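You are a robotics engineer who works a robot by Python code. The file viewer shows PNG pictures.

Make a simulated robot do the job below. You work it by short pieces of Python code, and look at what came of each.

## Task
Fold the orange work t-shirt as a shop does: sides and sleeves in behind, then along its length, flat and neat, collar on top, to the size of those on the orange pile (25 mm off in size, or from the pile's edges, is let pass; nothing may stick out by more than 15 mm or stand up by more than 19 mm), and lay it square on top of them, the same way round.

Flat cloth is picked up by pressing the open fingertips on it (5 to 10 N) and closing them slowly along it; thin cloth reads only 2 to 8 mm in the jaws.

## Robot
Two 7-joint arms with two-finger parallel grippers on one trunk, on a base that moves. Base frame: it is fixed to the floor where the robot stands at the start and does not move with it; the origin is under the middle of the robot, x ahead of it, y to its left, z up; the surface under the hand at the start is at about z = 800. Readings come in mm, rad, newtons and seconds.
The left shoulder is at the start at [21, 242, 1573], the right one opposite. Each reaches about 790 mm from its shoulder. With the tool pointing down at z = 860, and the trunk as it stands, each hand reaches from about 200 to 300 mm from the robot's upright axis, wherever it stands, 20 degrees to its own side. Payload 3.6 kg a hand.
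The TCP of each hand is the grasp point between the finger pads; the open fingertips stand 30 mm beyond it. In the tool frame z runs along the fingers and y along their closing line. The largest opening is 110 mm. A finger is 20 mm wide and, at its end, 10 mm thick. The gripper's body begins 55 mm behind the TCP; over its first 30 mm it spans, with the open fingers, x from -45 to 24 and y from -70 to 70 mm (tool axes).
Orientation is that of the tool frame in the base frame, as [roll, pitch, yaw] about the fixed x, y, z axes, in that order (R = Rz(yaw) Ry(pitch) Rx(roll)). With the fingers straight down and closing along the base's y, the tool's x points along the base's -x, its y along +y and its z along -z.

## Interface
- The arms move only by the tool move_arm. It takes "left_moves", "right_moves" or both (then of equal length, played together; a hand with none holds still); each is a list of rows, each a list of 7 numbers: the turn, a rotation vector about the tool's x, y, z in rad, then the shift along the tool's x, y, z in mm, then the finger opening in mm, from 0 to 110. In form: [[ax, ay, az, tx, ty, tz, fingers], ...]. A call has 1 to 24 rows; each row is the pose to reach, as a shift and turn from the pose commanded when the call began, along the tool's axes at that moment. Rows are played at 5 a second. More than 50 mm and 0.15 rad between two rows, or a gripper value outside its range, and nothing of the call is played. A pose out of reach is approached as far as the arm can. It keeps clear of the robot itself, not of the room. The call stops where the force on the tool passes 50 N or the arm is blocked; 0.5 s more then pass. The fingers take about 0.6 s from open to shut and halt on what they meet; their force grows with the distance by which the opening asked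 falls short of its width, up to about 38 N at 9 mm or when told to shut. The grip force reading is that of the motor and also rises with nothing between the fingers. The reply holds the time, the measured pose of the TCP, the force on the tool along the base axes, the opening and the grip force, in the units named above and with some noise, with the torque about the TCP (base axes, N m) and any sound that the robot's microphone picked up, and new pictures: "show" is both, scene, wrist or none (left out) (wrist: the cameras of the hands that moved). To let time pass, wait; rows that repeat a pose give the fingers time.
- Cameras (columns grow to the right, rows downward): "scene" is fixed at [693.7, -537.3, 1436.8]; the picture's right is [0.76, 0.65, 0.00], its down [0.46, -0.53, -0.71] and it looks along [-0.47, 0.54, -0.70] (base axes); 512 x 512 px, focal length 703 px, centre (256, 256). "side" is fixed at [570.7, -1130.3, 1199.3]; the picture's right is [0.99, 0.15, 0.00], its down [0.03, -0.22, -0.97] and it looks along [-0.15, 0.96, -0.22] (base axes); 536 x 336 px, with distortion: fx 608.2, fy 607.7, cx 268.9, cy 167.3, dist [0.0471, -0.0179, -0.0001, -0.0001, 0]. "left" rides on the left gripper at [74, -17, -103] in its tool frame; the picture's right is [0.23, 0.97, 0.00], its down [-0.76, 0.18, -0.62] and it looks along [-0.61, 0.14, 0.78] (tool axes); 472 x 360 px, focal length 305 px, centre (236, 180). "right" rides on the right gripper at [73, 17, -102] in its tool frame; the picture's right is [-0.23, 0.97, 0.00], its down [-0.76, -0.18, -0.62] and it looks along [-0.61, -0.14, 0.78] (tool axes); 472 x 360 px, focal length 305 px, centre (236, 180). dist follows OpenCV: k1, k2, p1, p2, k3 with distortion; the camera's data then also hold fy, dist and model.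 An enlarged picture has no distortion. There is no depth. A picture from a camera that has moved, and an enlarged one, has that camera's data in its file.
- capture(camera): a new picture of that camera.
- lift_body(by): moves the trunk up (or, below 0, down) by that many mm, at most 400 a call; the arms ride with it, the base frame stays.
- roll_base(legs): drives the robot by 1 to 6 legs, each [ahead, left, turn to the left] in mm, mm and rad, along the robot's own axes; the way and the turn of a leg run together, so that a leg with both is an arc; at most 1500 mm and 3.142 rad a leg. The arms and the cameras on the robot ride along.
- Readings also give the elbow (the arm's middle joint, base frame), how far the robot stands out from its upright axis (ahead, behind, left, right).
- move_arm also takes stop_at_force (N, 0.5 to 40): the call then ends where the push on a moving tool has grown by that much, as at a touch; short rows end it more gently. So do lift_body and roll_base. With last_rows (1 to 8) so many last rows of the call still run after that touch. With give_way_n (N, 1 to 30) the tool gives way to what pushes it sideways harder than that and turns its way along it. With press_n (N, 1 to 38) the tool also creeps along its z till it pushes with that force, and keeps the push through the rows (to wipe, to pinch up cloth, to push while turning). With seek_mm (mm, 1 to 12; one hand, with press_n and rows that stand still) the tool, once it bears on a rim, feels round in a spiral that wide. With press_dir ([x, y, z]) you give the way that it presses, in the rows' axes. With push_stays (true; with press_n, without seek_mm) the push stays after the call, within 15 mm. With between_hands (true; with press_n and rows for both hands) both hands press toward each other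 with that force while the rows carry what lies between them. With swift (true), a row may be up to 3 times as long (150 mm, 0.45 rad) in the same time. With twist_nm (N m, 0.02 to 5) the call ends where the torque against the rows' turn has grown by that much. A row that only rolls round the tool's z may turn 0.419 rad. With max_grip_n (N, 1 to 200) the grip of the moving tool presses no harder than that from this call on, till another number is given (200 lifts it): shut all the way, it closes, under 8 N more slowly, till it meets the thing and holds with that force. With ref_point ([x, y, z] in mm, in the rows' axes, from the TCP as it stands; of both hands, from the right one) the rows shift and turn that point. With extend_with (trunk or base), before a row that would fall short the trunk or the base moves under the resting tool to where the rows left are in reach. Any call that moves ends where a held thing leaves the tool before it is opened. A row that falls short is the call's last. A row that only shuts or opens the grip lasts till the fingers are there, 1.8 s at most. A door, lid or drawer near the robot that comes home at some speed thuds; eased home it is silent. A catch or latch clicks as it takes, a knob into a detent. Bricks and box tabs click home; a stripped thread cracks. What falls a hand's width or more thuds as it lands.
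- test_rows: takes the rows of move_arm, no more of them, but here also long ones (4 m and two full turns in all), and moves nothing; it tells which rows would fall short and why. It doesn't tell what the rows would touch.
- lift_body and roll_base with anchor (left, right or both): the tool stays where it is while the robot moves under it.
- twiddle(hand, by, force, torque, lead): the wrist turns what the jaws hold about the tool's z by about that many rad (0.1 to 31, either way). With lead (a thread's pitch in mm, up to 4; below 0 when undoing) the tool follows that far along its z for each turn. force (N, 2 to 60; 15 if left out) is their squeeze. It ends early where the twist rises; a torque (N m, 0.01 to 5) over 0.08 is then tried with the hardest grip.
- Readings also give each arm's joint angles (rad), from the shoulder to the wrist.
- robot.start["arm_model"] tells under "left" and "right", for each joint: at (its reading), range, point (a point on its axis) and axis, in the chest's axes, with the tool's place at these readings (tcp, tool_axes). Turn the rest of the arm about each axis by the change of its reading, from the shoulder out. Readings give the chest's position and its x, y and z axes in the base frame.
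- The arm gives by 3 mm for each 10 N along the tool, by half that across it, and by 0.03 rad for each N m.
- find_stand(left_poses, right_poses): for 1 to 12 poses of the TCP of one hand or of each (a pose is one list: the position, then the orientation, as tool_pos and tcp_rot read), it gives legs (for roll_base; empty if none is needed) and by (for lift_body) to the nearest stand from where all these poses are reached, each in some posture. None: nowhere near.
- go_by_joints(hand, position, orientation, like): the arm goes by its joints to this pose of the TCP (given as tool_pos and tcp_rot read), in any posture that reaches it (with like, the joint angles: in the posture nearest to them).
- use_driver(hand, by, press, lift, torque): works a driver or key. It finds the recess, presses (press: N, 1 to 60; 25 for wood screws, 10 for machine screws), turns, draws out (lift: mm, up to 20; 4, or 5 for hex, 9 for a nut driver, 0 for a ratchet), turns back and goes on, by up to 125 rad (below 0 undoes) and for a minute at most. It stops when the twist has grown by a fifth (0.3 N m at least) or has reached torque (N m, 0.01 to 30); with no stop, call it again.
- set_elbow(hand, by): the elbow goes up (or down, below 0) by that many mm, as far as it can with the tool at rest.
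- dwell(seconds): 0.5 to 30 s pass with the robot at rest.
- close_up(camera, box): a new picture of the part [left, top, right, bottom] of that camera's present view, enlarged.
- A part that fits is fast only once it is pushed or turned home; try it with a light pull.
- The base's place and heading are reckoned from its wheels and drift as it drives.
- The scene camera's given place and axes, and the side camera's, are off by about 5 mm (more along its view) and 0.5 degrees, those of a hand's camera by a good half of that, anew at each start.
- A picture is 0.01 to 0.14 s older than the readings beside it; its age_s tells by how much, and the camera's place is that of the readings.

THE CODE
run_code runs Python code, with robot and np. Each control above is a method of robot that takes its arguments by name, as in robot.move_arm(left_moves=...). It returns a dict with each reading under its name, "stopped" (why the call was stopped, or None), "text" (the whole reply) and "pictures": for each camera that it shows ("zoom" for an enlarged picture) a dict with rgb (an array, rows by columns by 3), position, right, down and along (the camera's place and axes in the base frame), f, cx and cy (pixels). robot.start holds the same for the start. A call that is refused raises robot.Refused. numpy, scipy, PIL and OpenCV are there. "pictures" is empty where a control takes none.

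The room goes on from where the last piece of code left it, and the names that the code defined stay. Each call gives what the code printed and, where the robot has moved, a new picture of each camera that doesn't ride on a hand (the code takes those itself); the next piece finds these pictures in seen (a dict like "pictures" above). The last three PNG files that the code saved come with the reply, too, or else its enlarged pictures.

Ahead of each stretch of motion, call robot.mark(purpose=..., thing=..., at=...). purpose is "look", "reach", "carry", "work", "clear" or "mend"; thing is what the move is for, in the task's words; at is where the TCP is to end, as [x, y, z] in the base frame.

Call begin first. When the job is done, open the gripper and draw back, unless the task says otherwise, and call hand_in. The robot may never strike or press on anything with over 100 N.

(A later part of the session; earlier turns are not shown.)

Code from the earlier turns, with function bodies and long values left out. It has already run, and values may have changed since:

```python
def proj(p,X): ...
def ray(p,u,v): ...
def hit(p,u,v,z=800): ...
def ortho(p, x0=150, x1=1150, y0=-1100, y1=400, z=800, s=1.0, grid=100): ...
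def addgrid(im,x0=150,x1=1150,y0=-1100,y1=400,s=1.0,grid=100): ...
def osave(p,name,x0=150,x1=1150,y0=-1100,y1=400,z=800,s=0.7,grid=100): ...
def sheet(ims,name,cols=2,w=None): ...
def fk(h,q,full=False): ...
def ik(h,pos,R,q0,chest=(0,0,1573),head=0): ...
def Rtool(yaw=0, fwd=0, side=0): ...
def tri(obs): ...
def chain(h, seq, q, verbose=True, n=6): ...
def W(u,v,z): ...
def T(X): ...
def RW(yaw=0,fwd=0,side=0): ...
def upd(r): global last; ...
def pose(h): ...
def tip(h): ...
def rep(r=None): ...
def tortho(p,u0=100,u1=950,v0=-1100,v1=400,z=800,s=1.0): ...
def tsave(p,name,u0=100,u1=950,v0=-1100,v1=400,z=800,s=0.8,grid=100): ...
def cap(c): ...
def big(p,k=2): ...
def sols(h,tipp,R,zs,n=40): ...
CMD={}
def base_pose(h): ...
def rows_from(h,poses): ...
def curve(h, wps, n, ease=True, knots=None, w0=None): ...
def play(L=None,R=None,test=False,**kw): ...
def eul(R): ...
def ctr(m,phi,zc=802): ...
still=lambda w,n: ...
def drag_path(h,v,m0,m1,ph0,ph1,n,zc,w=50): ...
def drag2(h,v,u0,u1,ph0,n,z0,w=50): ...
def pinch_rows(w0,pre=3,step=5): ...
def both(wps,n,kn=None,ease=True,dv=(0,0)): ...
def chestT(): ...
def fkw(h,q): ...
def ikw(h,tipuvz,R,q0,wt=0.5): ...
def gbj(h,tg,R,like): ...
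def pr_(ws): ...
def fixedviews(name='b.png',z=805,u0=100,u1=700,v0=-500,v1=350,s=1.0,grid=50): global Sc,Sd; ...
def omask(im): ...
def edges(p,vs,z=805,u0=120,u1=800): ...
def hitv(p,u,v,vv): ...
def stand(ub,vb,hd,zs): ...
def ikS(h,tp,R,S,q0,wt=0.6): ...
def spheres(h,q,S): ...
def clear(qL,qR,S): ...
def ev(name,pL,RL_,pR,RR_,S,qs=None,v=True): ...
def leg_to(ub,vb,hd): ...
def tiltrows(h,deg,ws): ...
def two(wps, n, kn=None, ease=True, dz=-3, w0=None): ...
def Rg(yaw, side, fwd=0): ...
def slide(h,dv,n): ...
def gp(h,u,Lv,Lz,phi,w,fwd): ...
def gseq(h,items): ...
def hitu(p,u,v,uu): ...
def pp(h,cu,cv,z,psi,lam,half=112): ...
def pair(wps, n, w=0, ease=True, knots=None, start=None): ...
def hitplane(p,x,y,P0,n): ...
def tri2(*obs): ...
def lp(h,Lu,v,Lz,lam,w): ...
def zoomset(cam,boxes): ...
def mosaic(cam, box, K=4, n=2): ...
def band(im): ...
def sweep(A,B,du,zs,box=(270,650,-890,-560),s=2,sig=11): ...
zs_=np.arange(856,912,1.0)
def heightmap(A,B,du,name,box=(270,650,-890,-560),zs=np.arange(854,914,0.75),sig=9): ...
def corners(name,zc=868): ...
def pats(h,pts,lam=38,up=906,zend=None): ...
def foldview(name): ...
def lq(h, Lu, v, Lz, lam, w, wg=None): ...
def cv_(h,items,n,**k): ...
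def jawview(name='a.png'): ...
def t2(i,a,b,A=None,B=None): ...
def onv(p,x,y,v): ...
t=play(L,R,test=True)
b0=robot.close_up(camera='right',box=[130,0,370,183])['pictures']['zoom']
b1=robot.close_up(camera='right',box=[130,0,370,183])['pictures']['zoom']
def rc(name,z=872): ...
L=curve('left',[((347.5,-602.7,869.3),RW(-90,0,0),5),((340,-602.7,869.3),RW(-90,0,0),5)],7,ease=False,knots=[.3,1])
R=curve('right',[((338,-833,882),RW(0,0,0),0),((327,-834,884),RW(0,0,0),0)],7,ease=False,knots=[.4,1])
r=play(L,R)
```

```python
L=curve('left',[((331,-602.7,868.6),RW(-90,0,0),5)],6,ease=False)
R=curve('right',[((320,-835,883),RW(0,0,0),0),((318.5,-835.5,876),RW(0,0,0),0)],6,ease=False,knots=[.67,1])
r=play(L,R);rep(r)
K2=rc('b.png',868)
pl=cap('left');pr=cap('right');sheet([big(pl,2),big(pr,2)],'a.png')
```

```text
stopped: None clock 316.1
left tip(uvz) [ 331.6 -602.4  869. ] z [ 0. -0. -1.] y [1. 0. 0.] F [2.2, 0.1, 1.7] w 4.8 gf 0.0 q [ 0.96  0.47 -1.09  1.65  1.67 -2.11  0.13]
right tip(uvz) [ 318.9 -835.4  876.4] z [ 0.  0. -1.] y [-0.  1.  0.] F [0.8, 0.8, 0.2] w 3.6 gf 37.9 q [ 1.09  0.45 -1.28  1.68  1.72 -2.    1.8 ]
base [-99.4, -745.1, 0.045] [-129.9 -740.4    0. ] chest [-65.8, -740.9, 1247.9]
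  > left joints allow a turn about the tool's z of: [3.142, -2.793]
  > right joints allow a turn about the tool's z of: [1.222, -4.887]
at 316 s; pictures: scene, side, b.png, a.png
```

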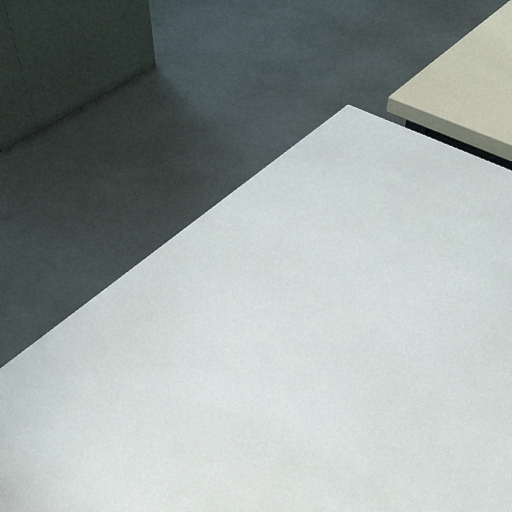

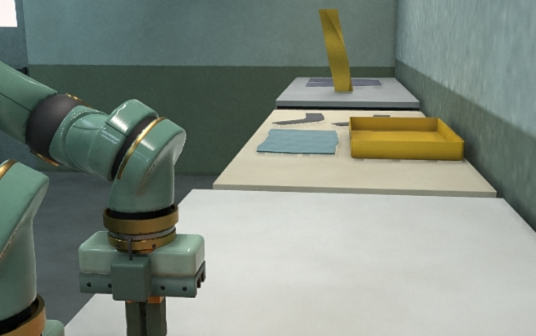

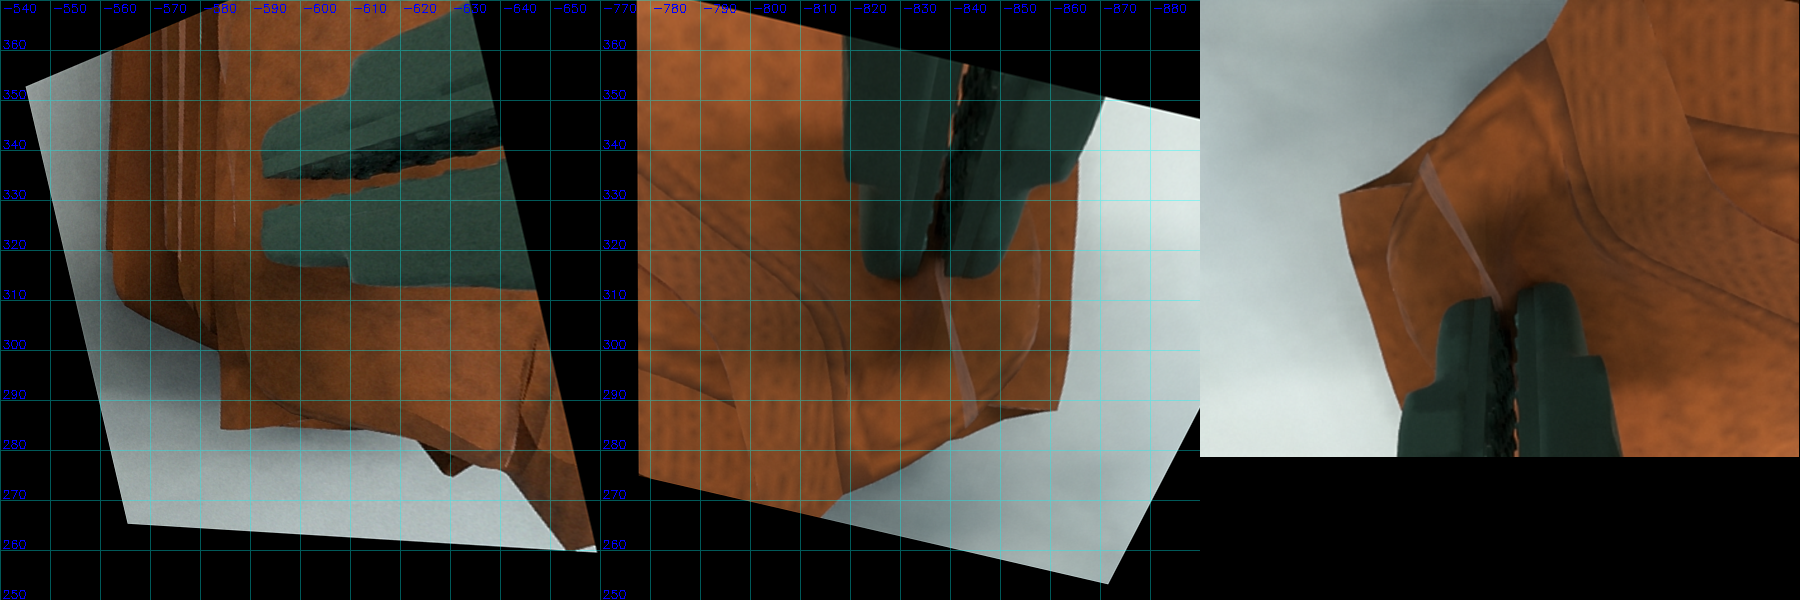

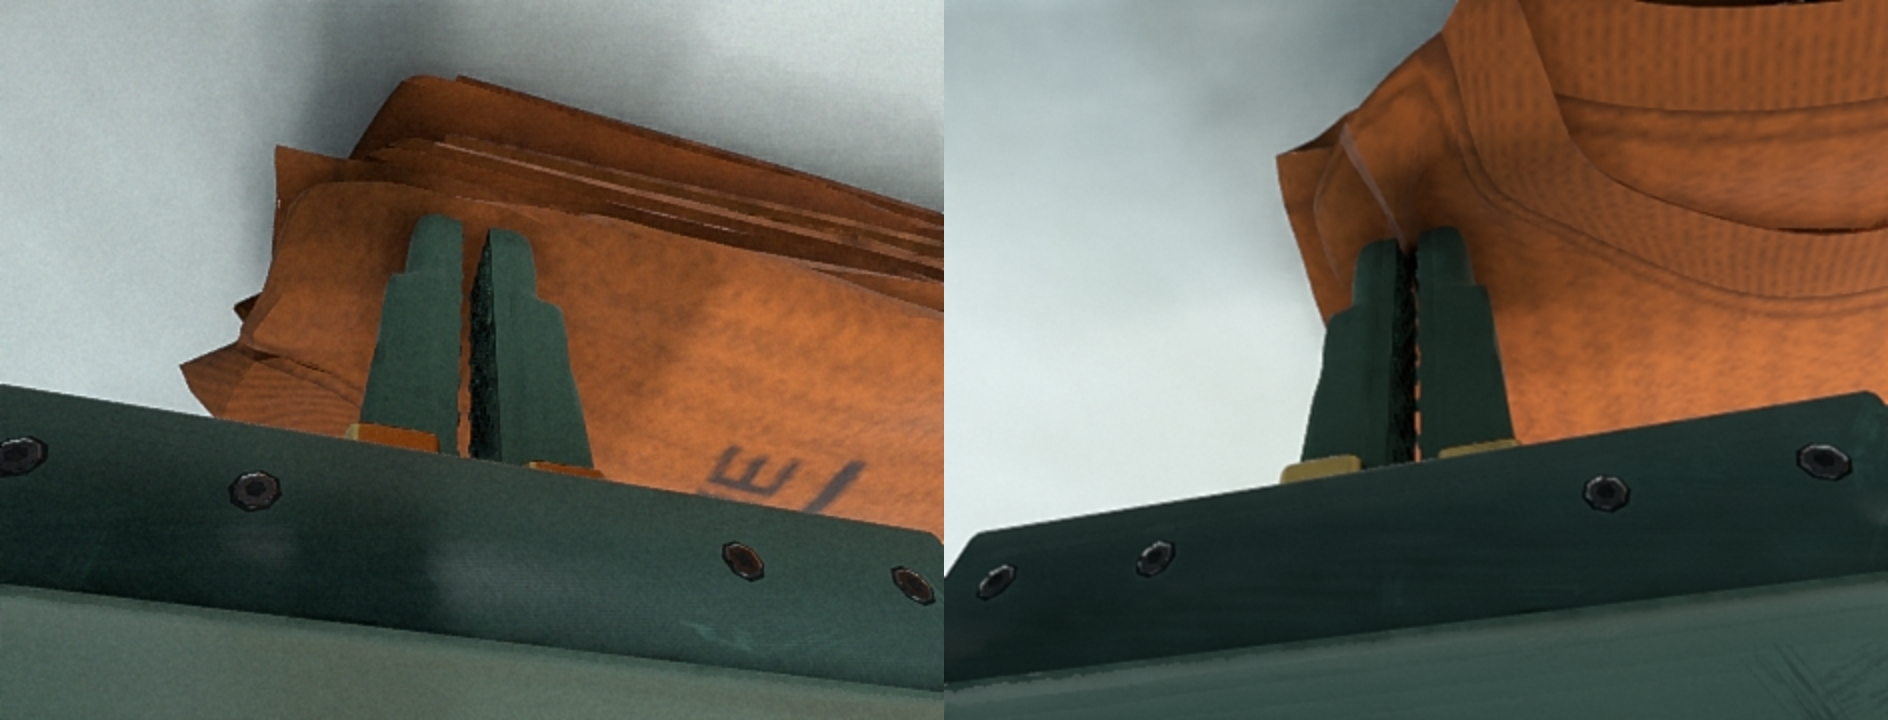

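```python
seq=[(-835.5,871,0),(-835.5,868,0),(-835.5,867.6,0),(-836,867.6,8),(-837,867.6,13),(-838,867.6,18),(-839,867.6,23),(-840,867.6,28),(-840.5,867.6,32),(-840.5,867.6,32),(-840.5,867.6,32),(-840.5,878,32),(-840.5,895,32),(-840,912,32)]
R=[(W(319.5,v,z),RW(0,0,0),w) for v,z,w in seq]
L=[(W(331.5,-602.6,z),RW(-90,0,0),5) for z in [868.6]*11+[878,895,912]]
robot.mark(purpose='clear',thing='shoulders of the folded orange t-shirt',at=[float(x) for x in W(319.5,-840,942)])
r=play(L,R);rep(r)
K3=rc('b.png',874)
pl=cap('left');pr=cap('right');sheet([big(pl,2),big(pr,2)],'a.png')
```

```text
stopped: None clock 319.7
left tip(uvz) [ 331.4 -602.1  910.9] z [-0. -0. -1.] y [ 1.  0. -0.] F [0.6, 0.3, -0.6] w 5.0 gf 0.1 q [ 1.06  0.5  -1.11  1.71  1.83 -2.19  0.24]
right tip(uvz) [ 319.3 -839.7  912.4] z [ 0.  0. -1.] y [-0.  1.  0.] F [-0.4, 0.1, -0.1] w 31.5 gf 0.2 q [ 1.18  0.48 -1.29  1.74  1.83 -2.05  1.87]
base [-99.5, -745.1, 0.045] [-130.  -740.4    0. ] chest [-65.7, -740.8, 1247.9]
  > left joints allow a turn about the tool's z of: [3.491, -2.793]
  > right joints allow a turn about the tool's z of: [1.222, -5.061]
at 320 s; pictures: scene, side, b.png, a.png
```

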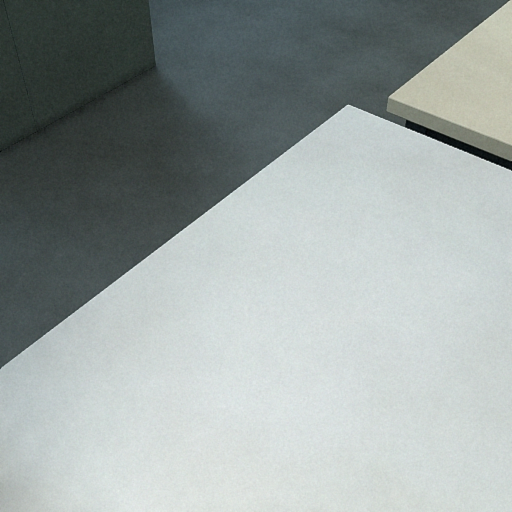

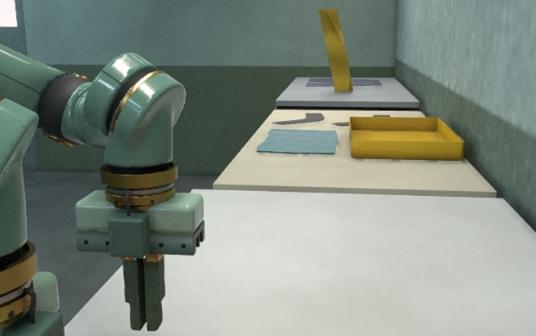

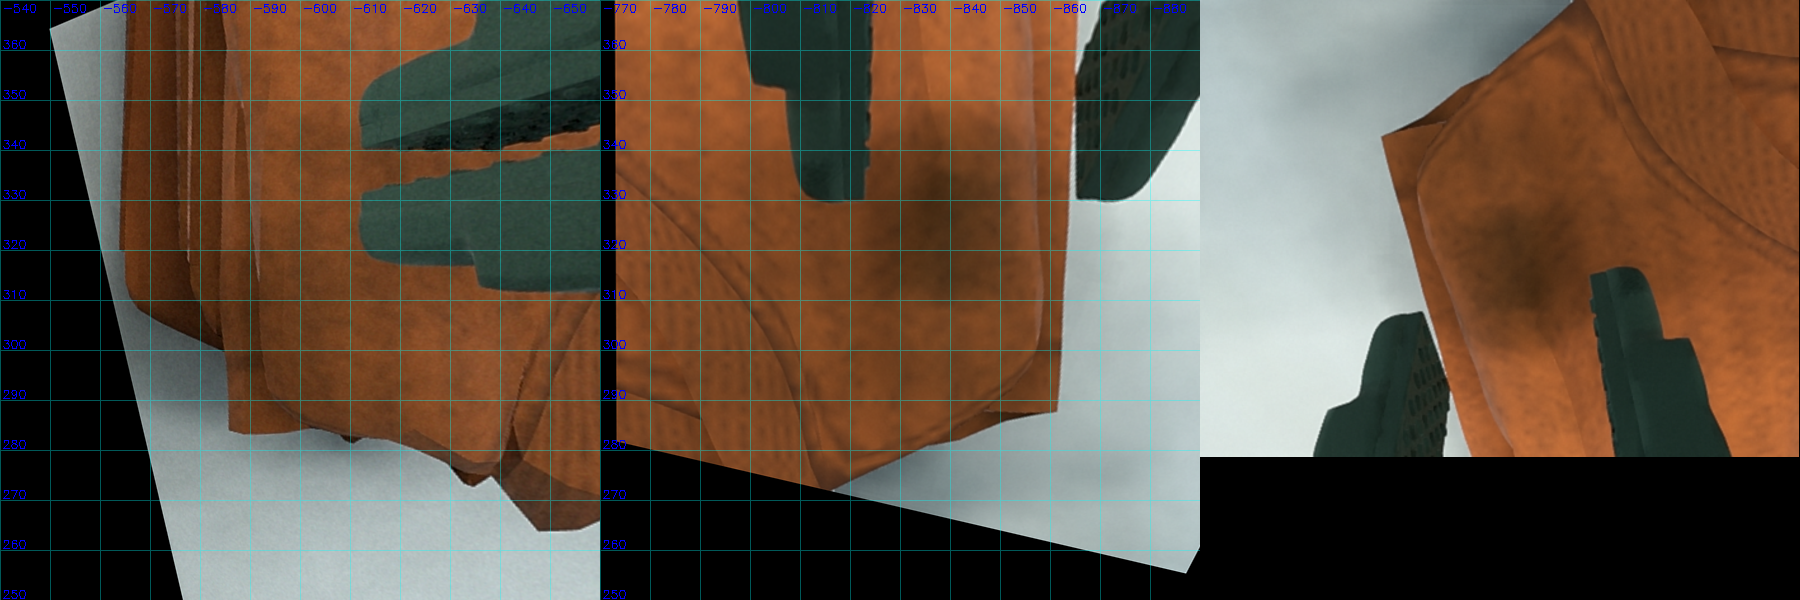

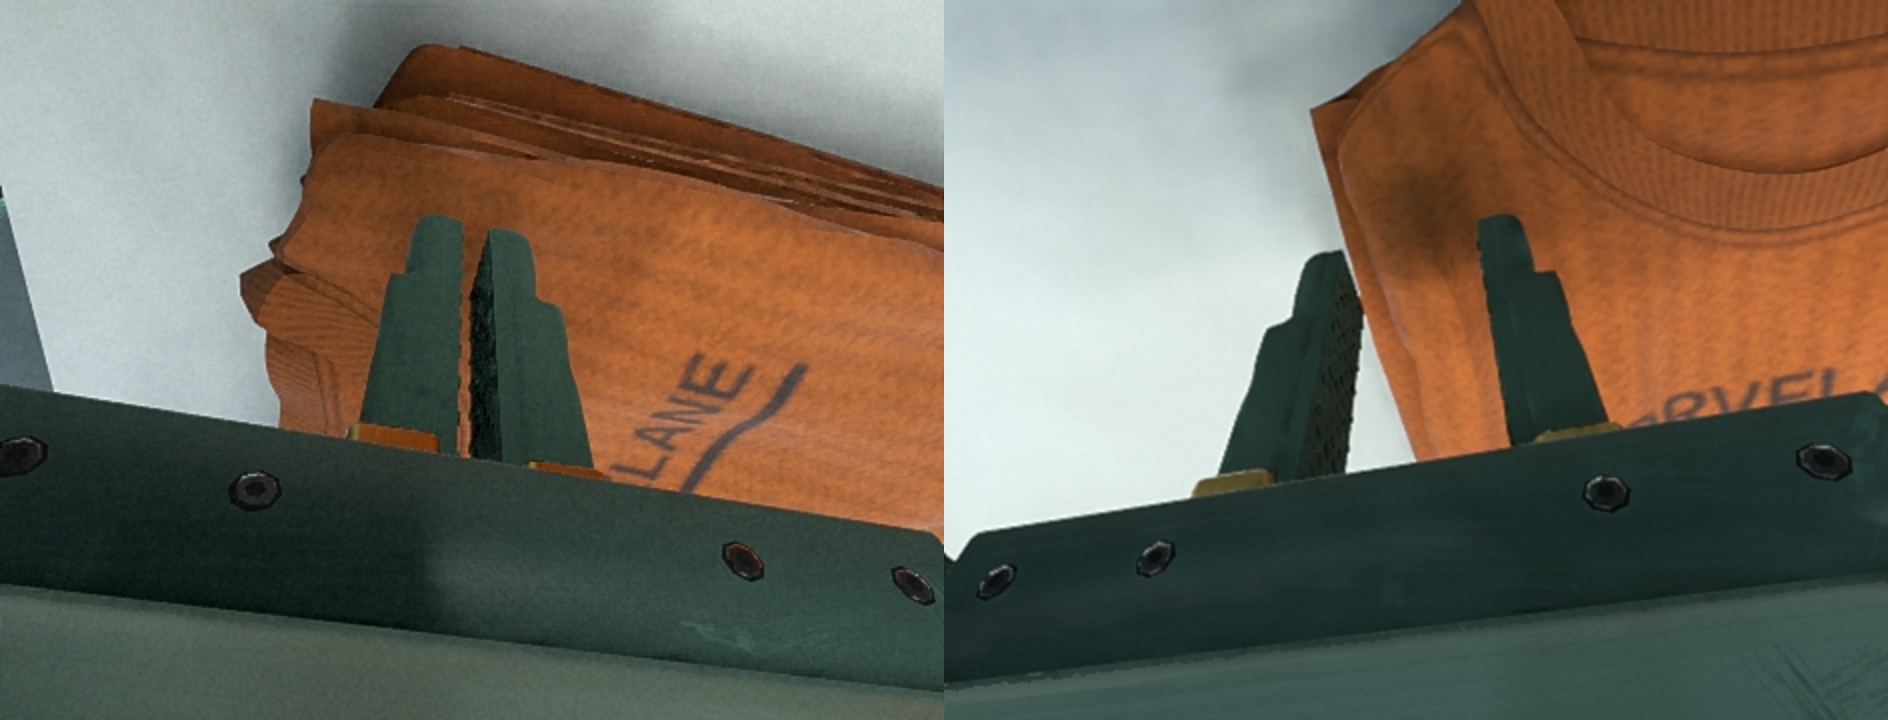

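```python
L=curve('left',[((365,-580,1010),RW(-90,3,0),50),((425,-555,1152),RW(-90,8,0),110)],15,w0=5)
R=curve('right',[((360,-860,1010),RW(36,3,0),60),((425,-888,1152),RW(90,8,0),110)],15,w0=32)
robot.mark(purpose='clear',thing='folded orange t-shirt on the pile',at=[float(x) for x in L[-1][0]-30*L[-1][1][:,2]])
t=play(L,R,test=True)
def survey():
    A=mosaic('left',[20,0,360,220]);B=mosaic('right',[110,0,450,220])
    sc={du:float(sweep(A,B,du,zs_).max(0)[140:500,100:560].mean()) for du in (3.5,4,4.5,5,5.5,6)};print(sc);du=max(sc,key=sc.get)
    H_,Q_=heightmap(A,B,du,'a.png',box=(250,630,-890,-560))
    sheet([tsave(A,None,230,690,-920,-520,872,2.2,50),tsave(B,None,230,690,-920,-520,872,2.2,50)],'b.png')
    sheet([A['rgb'],B['rgb']],'c.png',cols=1)
    return A,B,H_,Q_,du
if 'short' not in t['text']:
    r=play(L,R);rep(r)
    ML4,MR4,Hm4,Q4,du4=survey()
```

```text
every row is in reach
stopped: None clock 323.2
left tip(uvz) [ 425.1 -554.9 1151. ] z [ 0.14 -0.   -0.99] y [ 0.99 -0.    0.14] F [0.7, 0.0, -0.6] w 110.0 gf 0.1 q [ 1.63  0.5  -1.1   1.43  2.32 -2.48  0.25]
right tip(uvz) [ 425.  -888.1 1152.5] z [ 0.14  0.   -0.99] y [-0.99  0.   -0.14] F [-0.1, -0.1, 0.1] w 109.6 gf 0.0 q [ 1.63  0.44 -1.1   1.42  2.33 -2.5   0.32]
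base [-99.4, -745.1, 0.045] [-129.9 -740.4    0. ] chest [-66.1, -740.9, 1248.8]
  > left joints allow a turn about the tool's z of: [3.491, -3.665]
  > right joints allow a turn about the tool's z of: [3.491, -3.491]
{3.5: 0.6556196808815002, 4: 0.6750871539115906, 4.5: 0.6635733246803284, 5: 0.6232033371925354, 5.5: 0.5641700029373169, 6: 0.5051348209381104}
at 323 s; pictures: scene, side, a.png, b.png, c.png
```

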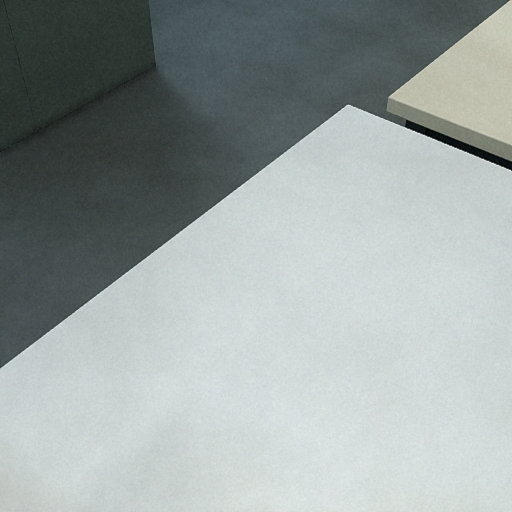

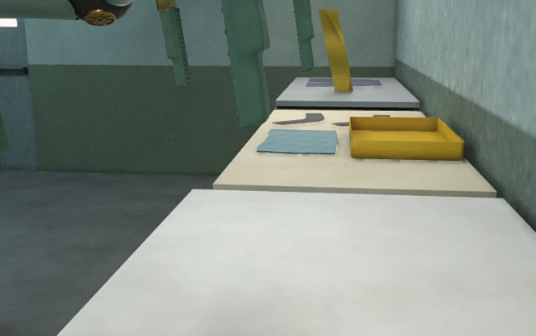

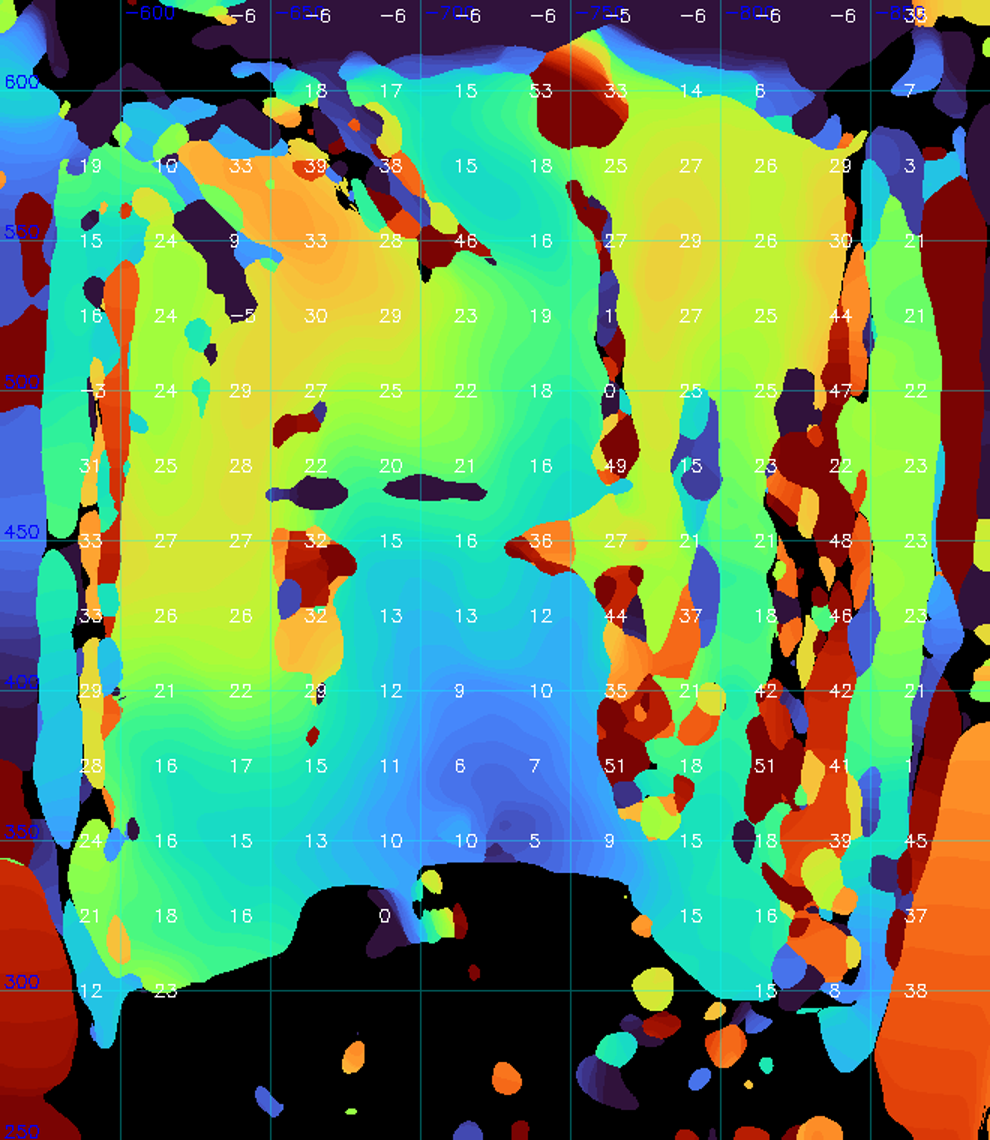

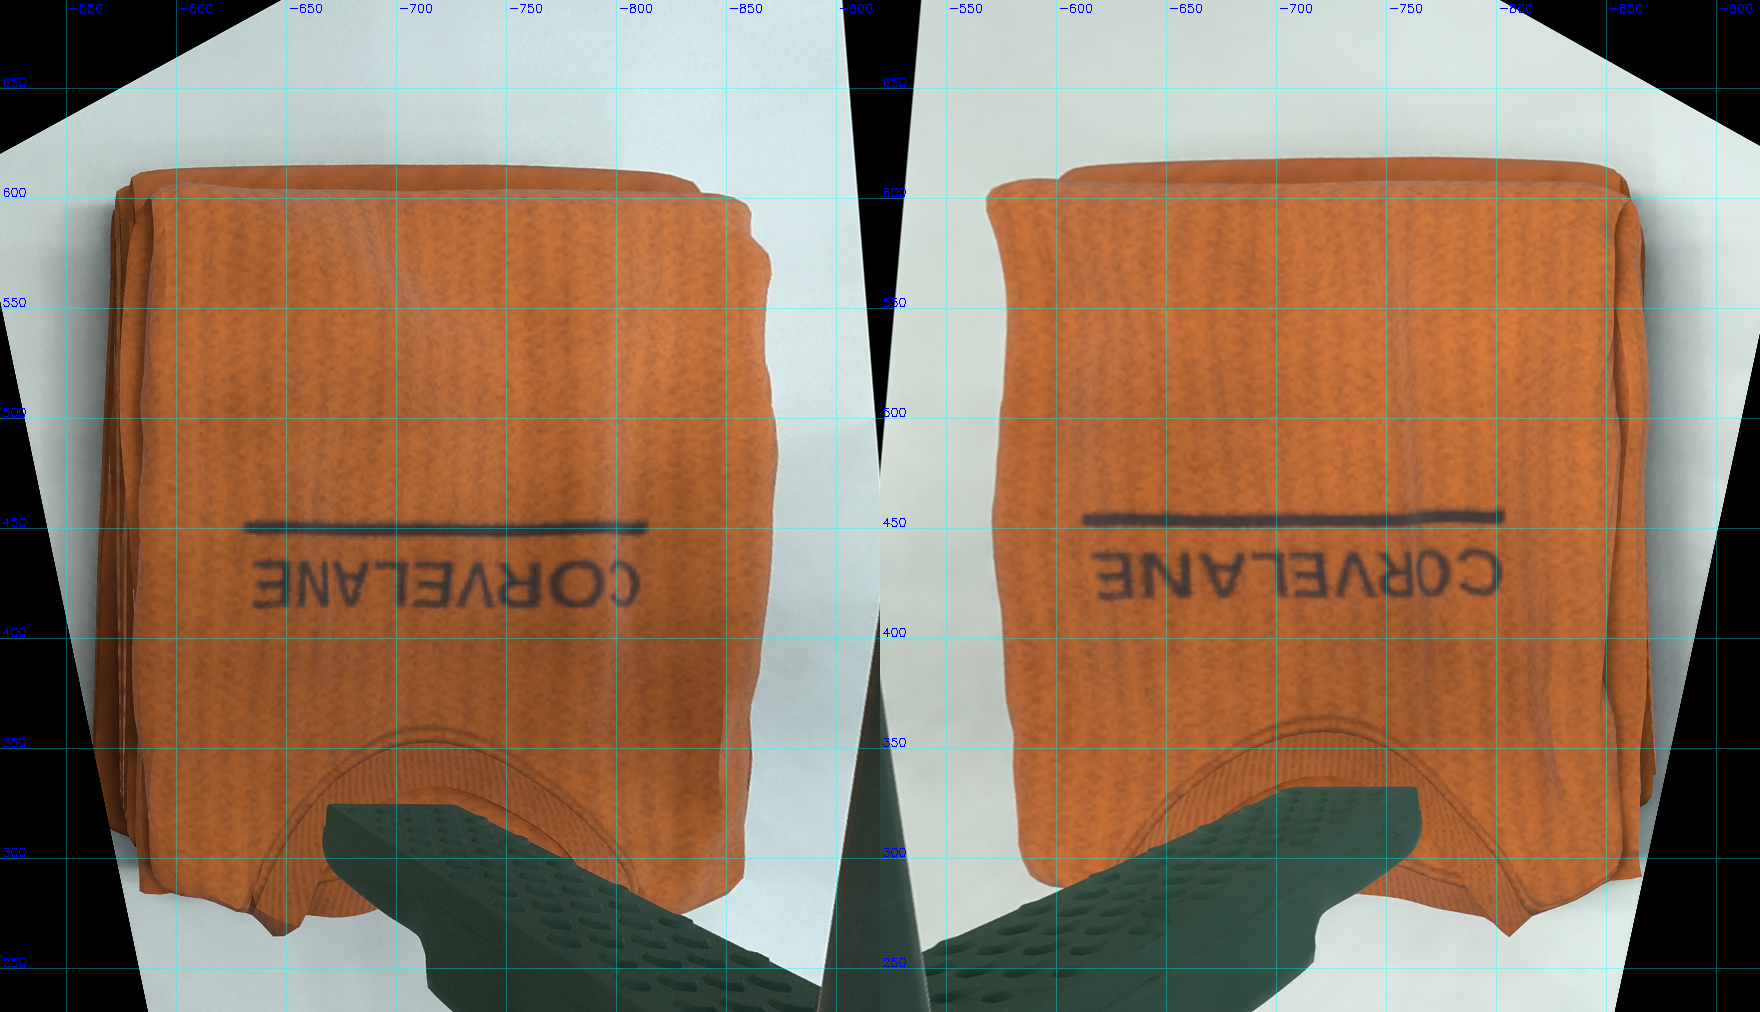

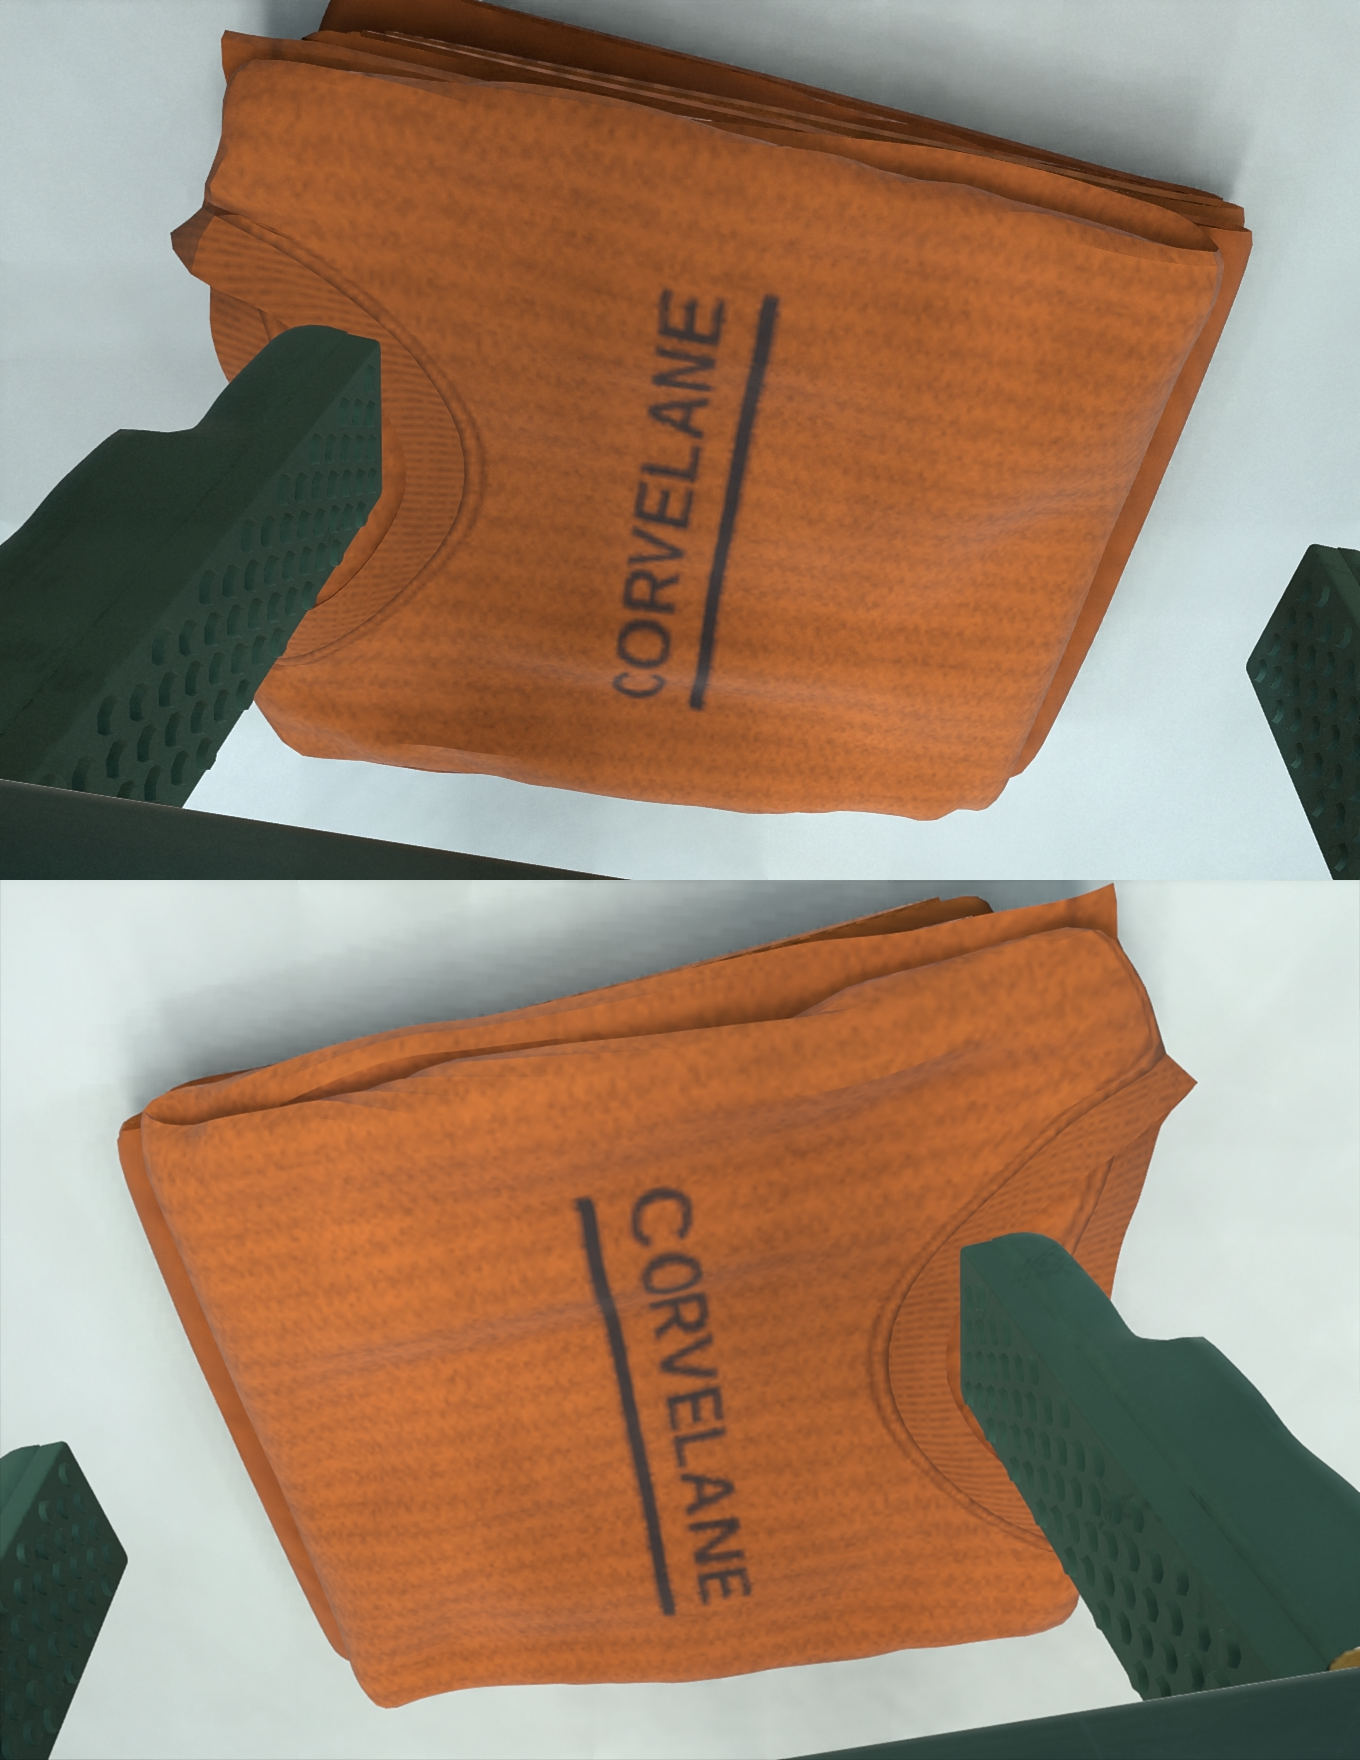

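```python
for ub in(-130,-80,-60):
    S=stand(ub,-740.4,0.25,1248)
    for f in(10,18,26):
        ev('ub%d f%d'%(ub,f),(595,-590,868),Rtool(0,f,-20),(595,-850,868),Rtool(0,f,20),S,(np.array([1.2,.3,-1.1,1.0,1.2,-1.4,-1.9]),np.array([1.2,.3,-1.1,1.0,1.2,-1.4,1.2])))
sheet([tsave(ML4,None,520,640,-660,-540,866,5,10),tsave(MR4,None,520,640,-890,-770,866,5,10)],'a.png')
```

```text
ub-130 f10 eL 43 eR 43 arm-arm 177 torso 112 low 1028 [ 1.31  0.02 -0.72  0.19  1.37 -1.21  0.37] [ 1.33 -0.01 -1.07  0.19  1.66 -1.15  0.42]
ub-130 f18 eL 23 eR 23 arm-arm 174 torso 111 low 1018 [ 1.3   0.03 -0.85  0.19  1.45 -1.09  0.33] [ 1.32 -0.01 -1.1   0.19  1.63 -1.03  0.4 ]
ub-130 f26 eL 4 eR 5 arm-arm 170 torso 109 low 1006 [ 1.3   0.04 -1.05  0.19  1.6  -0.94  0.29] [ 1.3  -0.02 -1.08  0.2   1.55 -0.91  0.37]
ub-80 f10 eL 6 eR 6 arm-arm 175 torso 112 low 1024 [ 1.3   0.03 -0.69  0.19  1.4  -1.35  0.4 ] [ 1.33 -0.01 -1.05  0.19  1.69 -1.28  0.46]
ub-80 f18 eL 0 eR 0 arm-arm 173 torso 133 low 1017 [ 1.11  0.2  -0.77  0.7   1.35 -1.32  0.65] [ 1.16  0.17 -0.95  0.69  1.42 -1.25  0.73]
ub-80 f26 eL 0 eR 0 arm-arm 170 torso 125 low 1001 [ 0.93  0.19 -0.52  0.95  1.06 -1.32  0.7 ] [ 1.09  0.28 -1.03  0.94  1.27 -1.1   0.89]
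ub-60 f10 eL 0 eR 0 arm-arm 175 torso 129 low 1024 [ 1.18  0.18 -0.85  0.59  1.53 -1.45  0.64] [ 1.19  0.13 -0.9   0.58  1.52 -1.42  0.7 ]
ub-60 f18 eL 0 eR 0 arm-arm 173 torso 140 low 1017 [ 1.02  0.26 -0.73  0.91  1.32 -1.4   0.77] [ 1.1   0.26 -0.98  0.9   1.41 -1.28  0.86]
ub-60 f26 eL 0 eR 0 arm-arm 170 torso 120 low 981 [ 0.84  0.2  -0.46  1.1   1.03 -1.4   0.76] [ 1.05  0.34 -1.04  1.09  1.24 -1.13  0.99]
at 323 s; pictures: a.png
```

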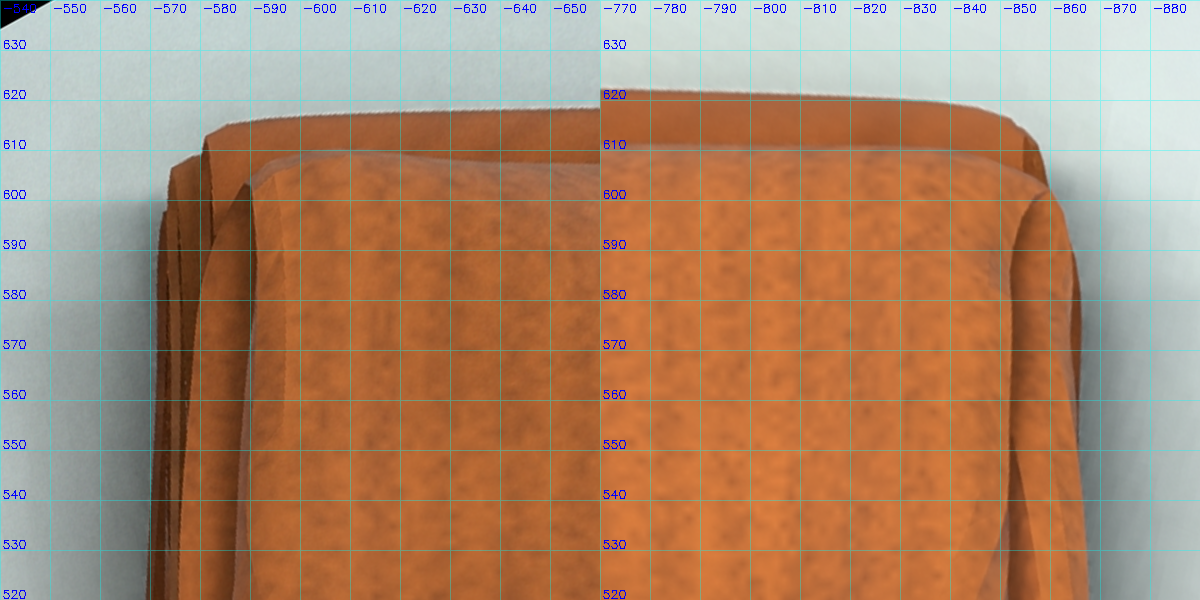

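```python
def sg(h,u,vi,zi,w,g=None,phi=32,f=14):
    # side grip, by the tip of the inner pad
    s=1 if h=='left' else -1;g=w if g is None else g;a=np.radians(phi)
    return (W(u,vi+s*g/2*np.cos(a),zi-g/2*np.sin(a)),RW(0,f,-s*phi),w)
S=stand(-60,-740.4,0.25,1248)
ev('chk',(587,-590,868),Rtool(0,14,-32),(587,-850,868),Rtool(0,14,32),S,(np.array([1.2,.3,-1.1,1.0,1.2,-1.4,.7]),np.array([1.2,.3,-1.1,1.0,1.2,-1.4,.8])))
gl=sg('left',572,-599,917,36);gr=sg('right',572,-843,917,36)
robot.mark(purpose='reach',thing='side edges of the folded orange t-shirt',at=[float(x) for x in sg('left',572,-599,872,36)[0]-30*gl[1][:,2]])
r=upd(robot.roll_base(legs=[[70,0,0]]));CMD.clear();rep(r)
L=curve('left',[((545,-560,1030),RW(-40,12,-16),70),(tuple(T(gl[0])),gl[1],36)],17,w0=110)
R=curve('right',[((545,-882,1030),RW(40,12,16),70),(tuple(T(gr[0])),gr[1],36)],17,w0=110)
t=play(L,R,test=True)
if 'short' not in t['text']:
    r=play(L,R);rep(r)
    pl=cap('left');pr=cap('right');sheet([big(pl,2),big(pr,2)],'a.png')
    a=robot.close_up(camera='left',box=[110,0,350,183])['pictures']['zoom'];b=robot.close_up(camera='right',box=[120,0,360,183])['pictures']['zoom']
    sheet([tsave(a,None,520,640,-660,-540,866,5,10),tsave(b,None,520,640,-890,-770,866,5,10)],'b.png')
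```

```text
chk      eL 0 eR 0 arm-arm 223 torso 141 low 1001 [ 1.06  0.31 -0.79  0.79  1.66 -1.34  0.58] [ 1.06  0.26 -0.82  0.81  1.61 -1.3   0.65]
stopped: None clock 324.7
left tip(uvz) [ 496.9 -553.8 1151.1] z [ 0.14 -0.   -0.99] y [ 0.99 -0.    0.14] F [0.4, 0.2, -0.5] w 110.0 gf 0.1 q [ 1.63  0.5  -1.1   1.43  2.32 -2.48  0.25]
right tip(uvz) [ 496.8 -888.  1152.3] z [ 0.14 -0.   -0.99] y [-0.99  0.   -0.14] F [-0.1, 0.0, 0.0] w 109.6 gf 0.0 q [ 1.63  0.44 -1.1   1.42  2.33 -2.5   0.32]
base [-30.0, -740.8, 0.045] [ -60.4 -738.9    0. ] chest [5.5, -737.9, 1248.9]
every row is in reach
stopped: None clock 328.6
left tip(uvz) [ 571.5 -583.9  907.6] z [ 0.24 -0.51 -0.82] y [-0.    0.85 -0.53] F [1.2, -0.3, -0.4] w 35.9 gf 0.1 q [ 1.04  0.42 -0.82  1.04  1.7  -1.42  0.78]
right tip(uvz) [ 571.4 -858.8  907.3] z [ 0.24  0.52 -0.82] y [-0.    0.85  0.53] F [-0.2, -0.1, -0.1] w 35.7 gf 0.0 q [ 1.02  0.37 -0.79  1.07  1.63 -1.43  0.84]
base [-30.2, -740.8, 0.045] [ -60.6 -738.9    0. ] chest [5.1, -738.0, 1248.7]
  > left joints allow a turn about the tool's z of: [3.665, -2.269]
  > right joints allow a turn about the tool's z of: [2.094, -3.84]
at 329 s; pictures: scene, side, a.png, b.png
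```

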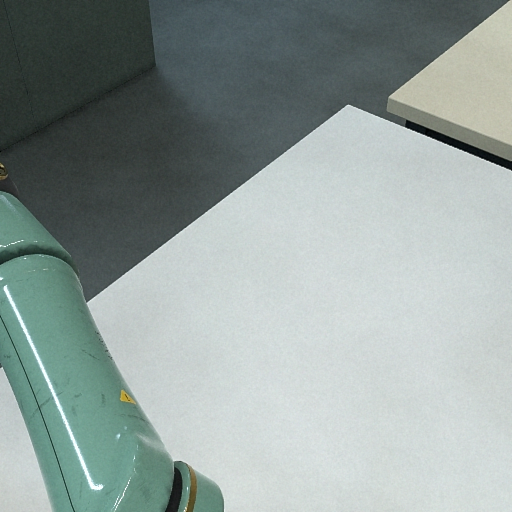

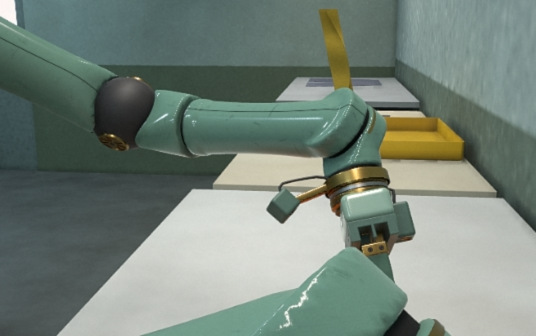

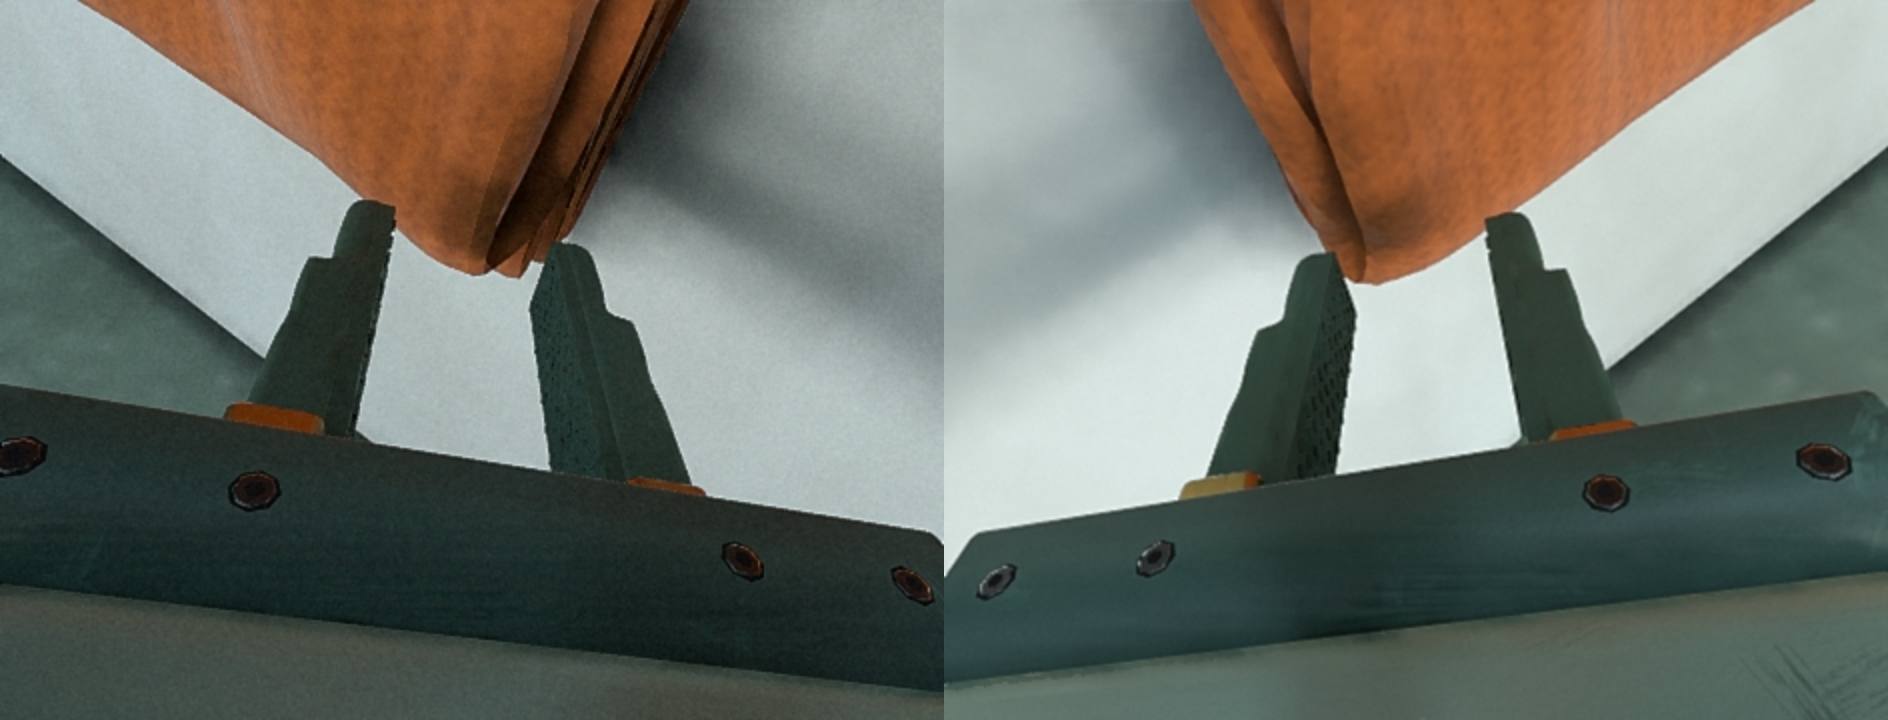

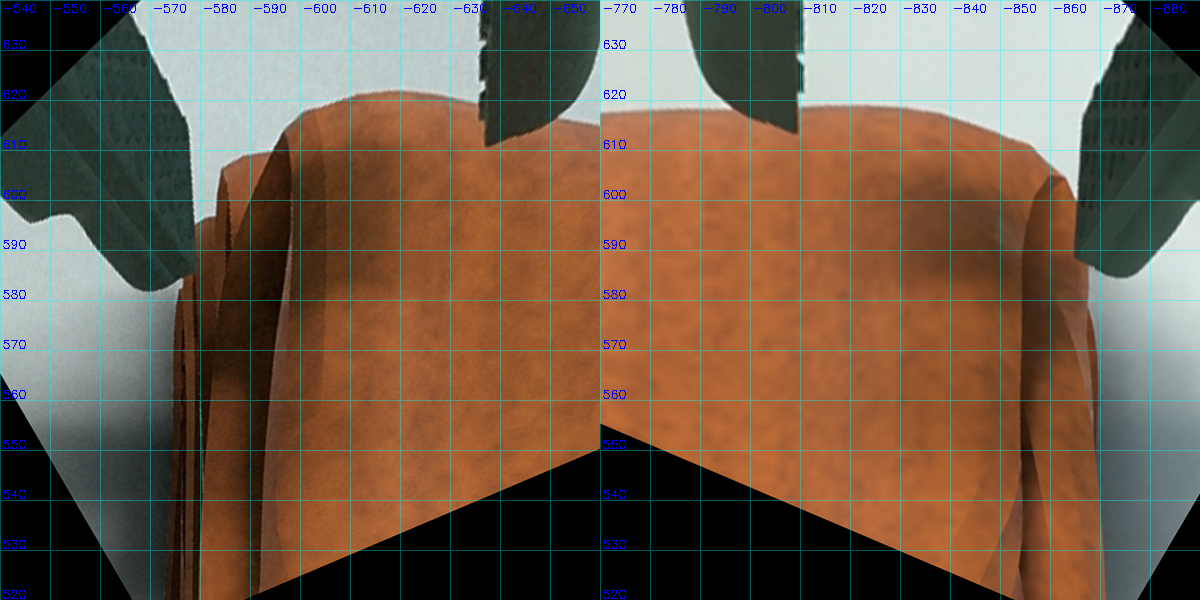

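```python
zsq=[905,893,883,877,873]
L=[sg('left',566,-602,z,36) for z in zsq];R=[sg('right',566,-846,z-1.5,36) for z in zsq]
t=play(L,R,test=True)
def gv(name='a.png'):
    a=robot.close_up(camera='left',box=[140,30,340,183])['pictures']['zoom'];b=robot.close_up(camera='right',box=[132,30,332,183])['pictures']['zoom']
    sheet([big(a,2),big(b,2)],name);return a,b
if 'short' not in t['text']:
    r=play(L,R,stop_at_force=5);rep(r);G0=gv()
```

```text
every row is in reach
stopped: None clock 331.1
left tip(uvz) [ 565.4 -586.7  863.7] z [ 0.24 -0.51 -0.82] y [ 0.    0.85 -0.53] F [1.1, -0.5, 0.1] w 35.9 gf 0.6 q [ 0.99  0.38 -0.81  0.97  1.65 -1.34  0.68]
right tip(uvz) [ 565.8 -861.7  862.8] z [ 0.24  0.52 -0.82] y [-0.    0.85  0.53] F [-0.4, 0.2, 1.3] w 35.7 gf 1.0 q [ 0.96  0.35 -0.78  0.99  1.59 -1.34  0.72]
base [-30.2, -740.8, 0.045] [ -60.6 -738.9    0. ] chest [4.8, -737.5, 1248.7]
  > left joints allow a turn about the tool's z of: [3.665, -2.269]
  > right joints allow a turn about the tool's z of: [2.269, -3.665]
at 331 s; pictures: scene, side, a.png
```

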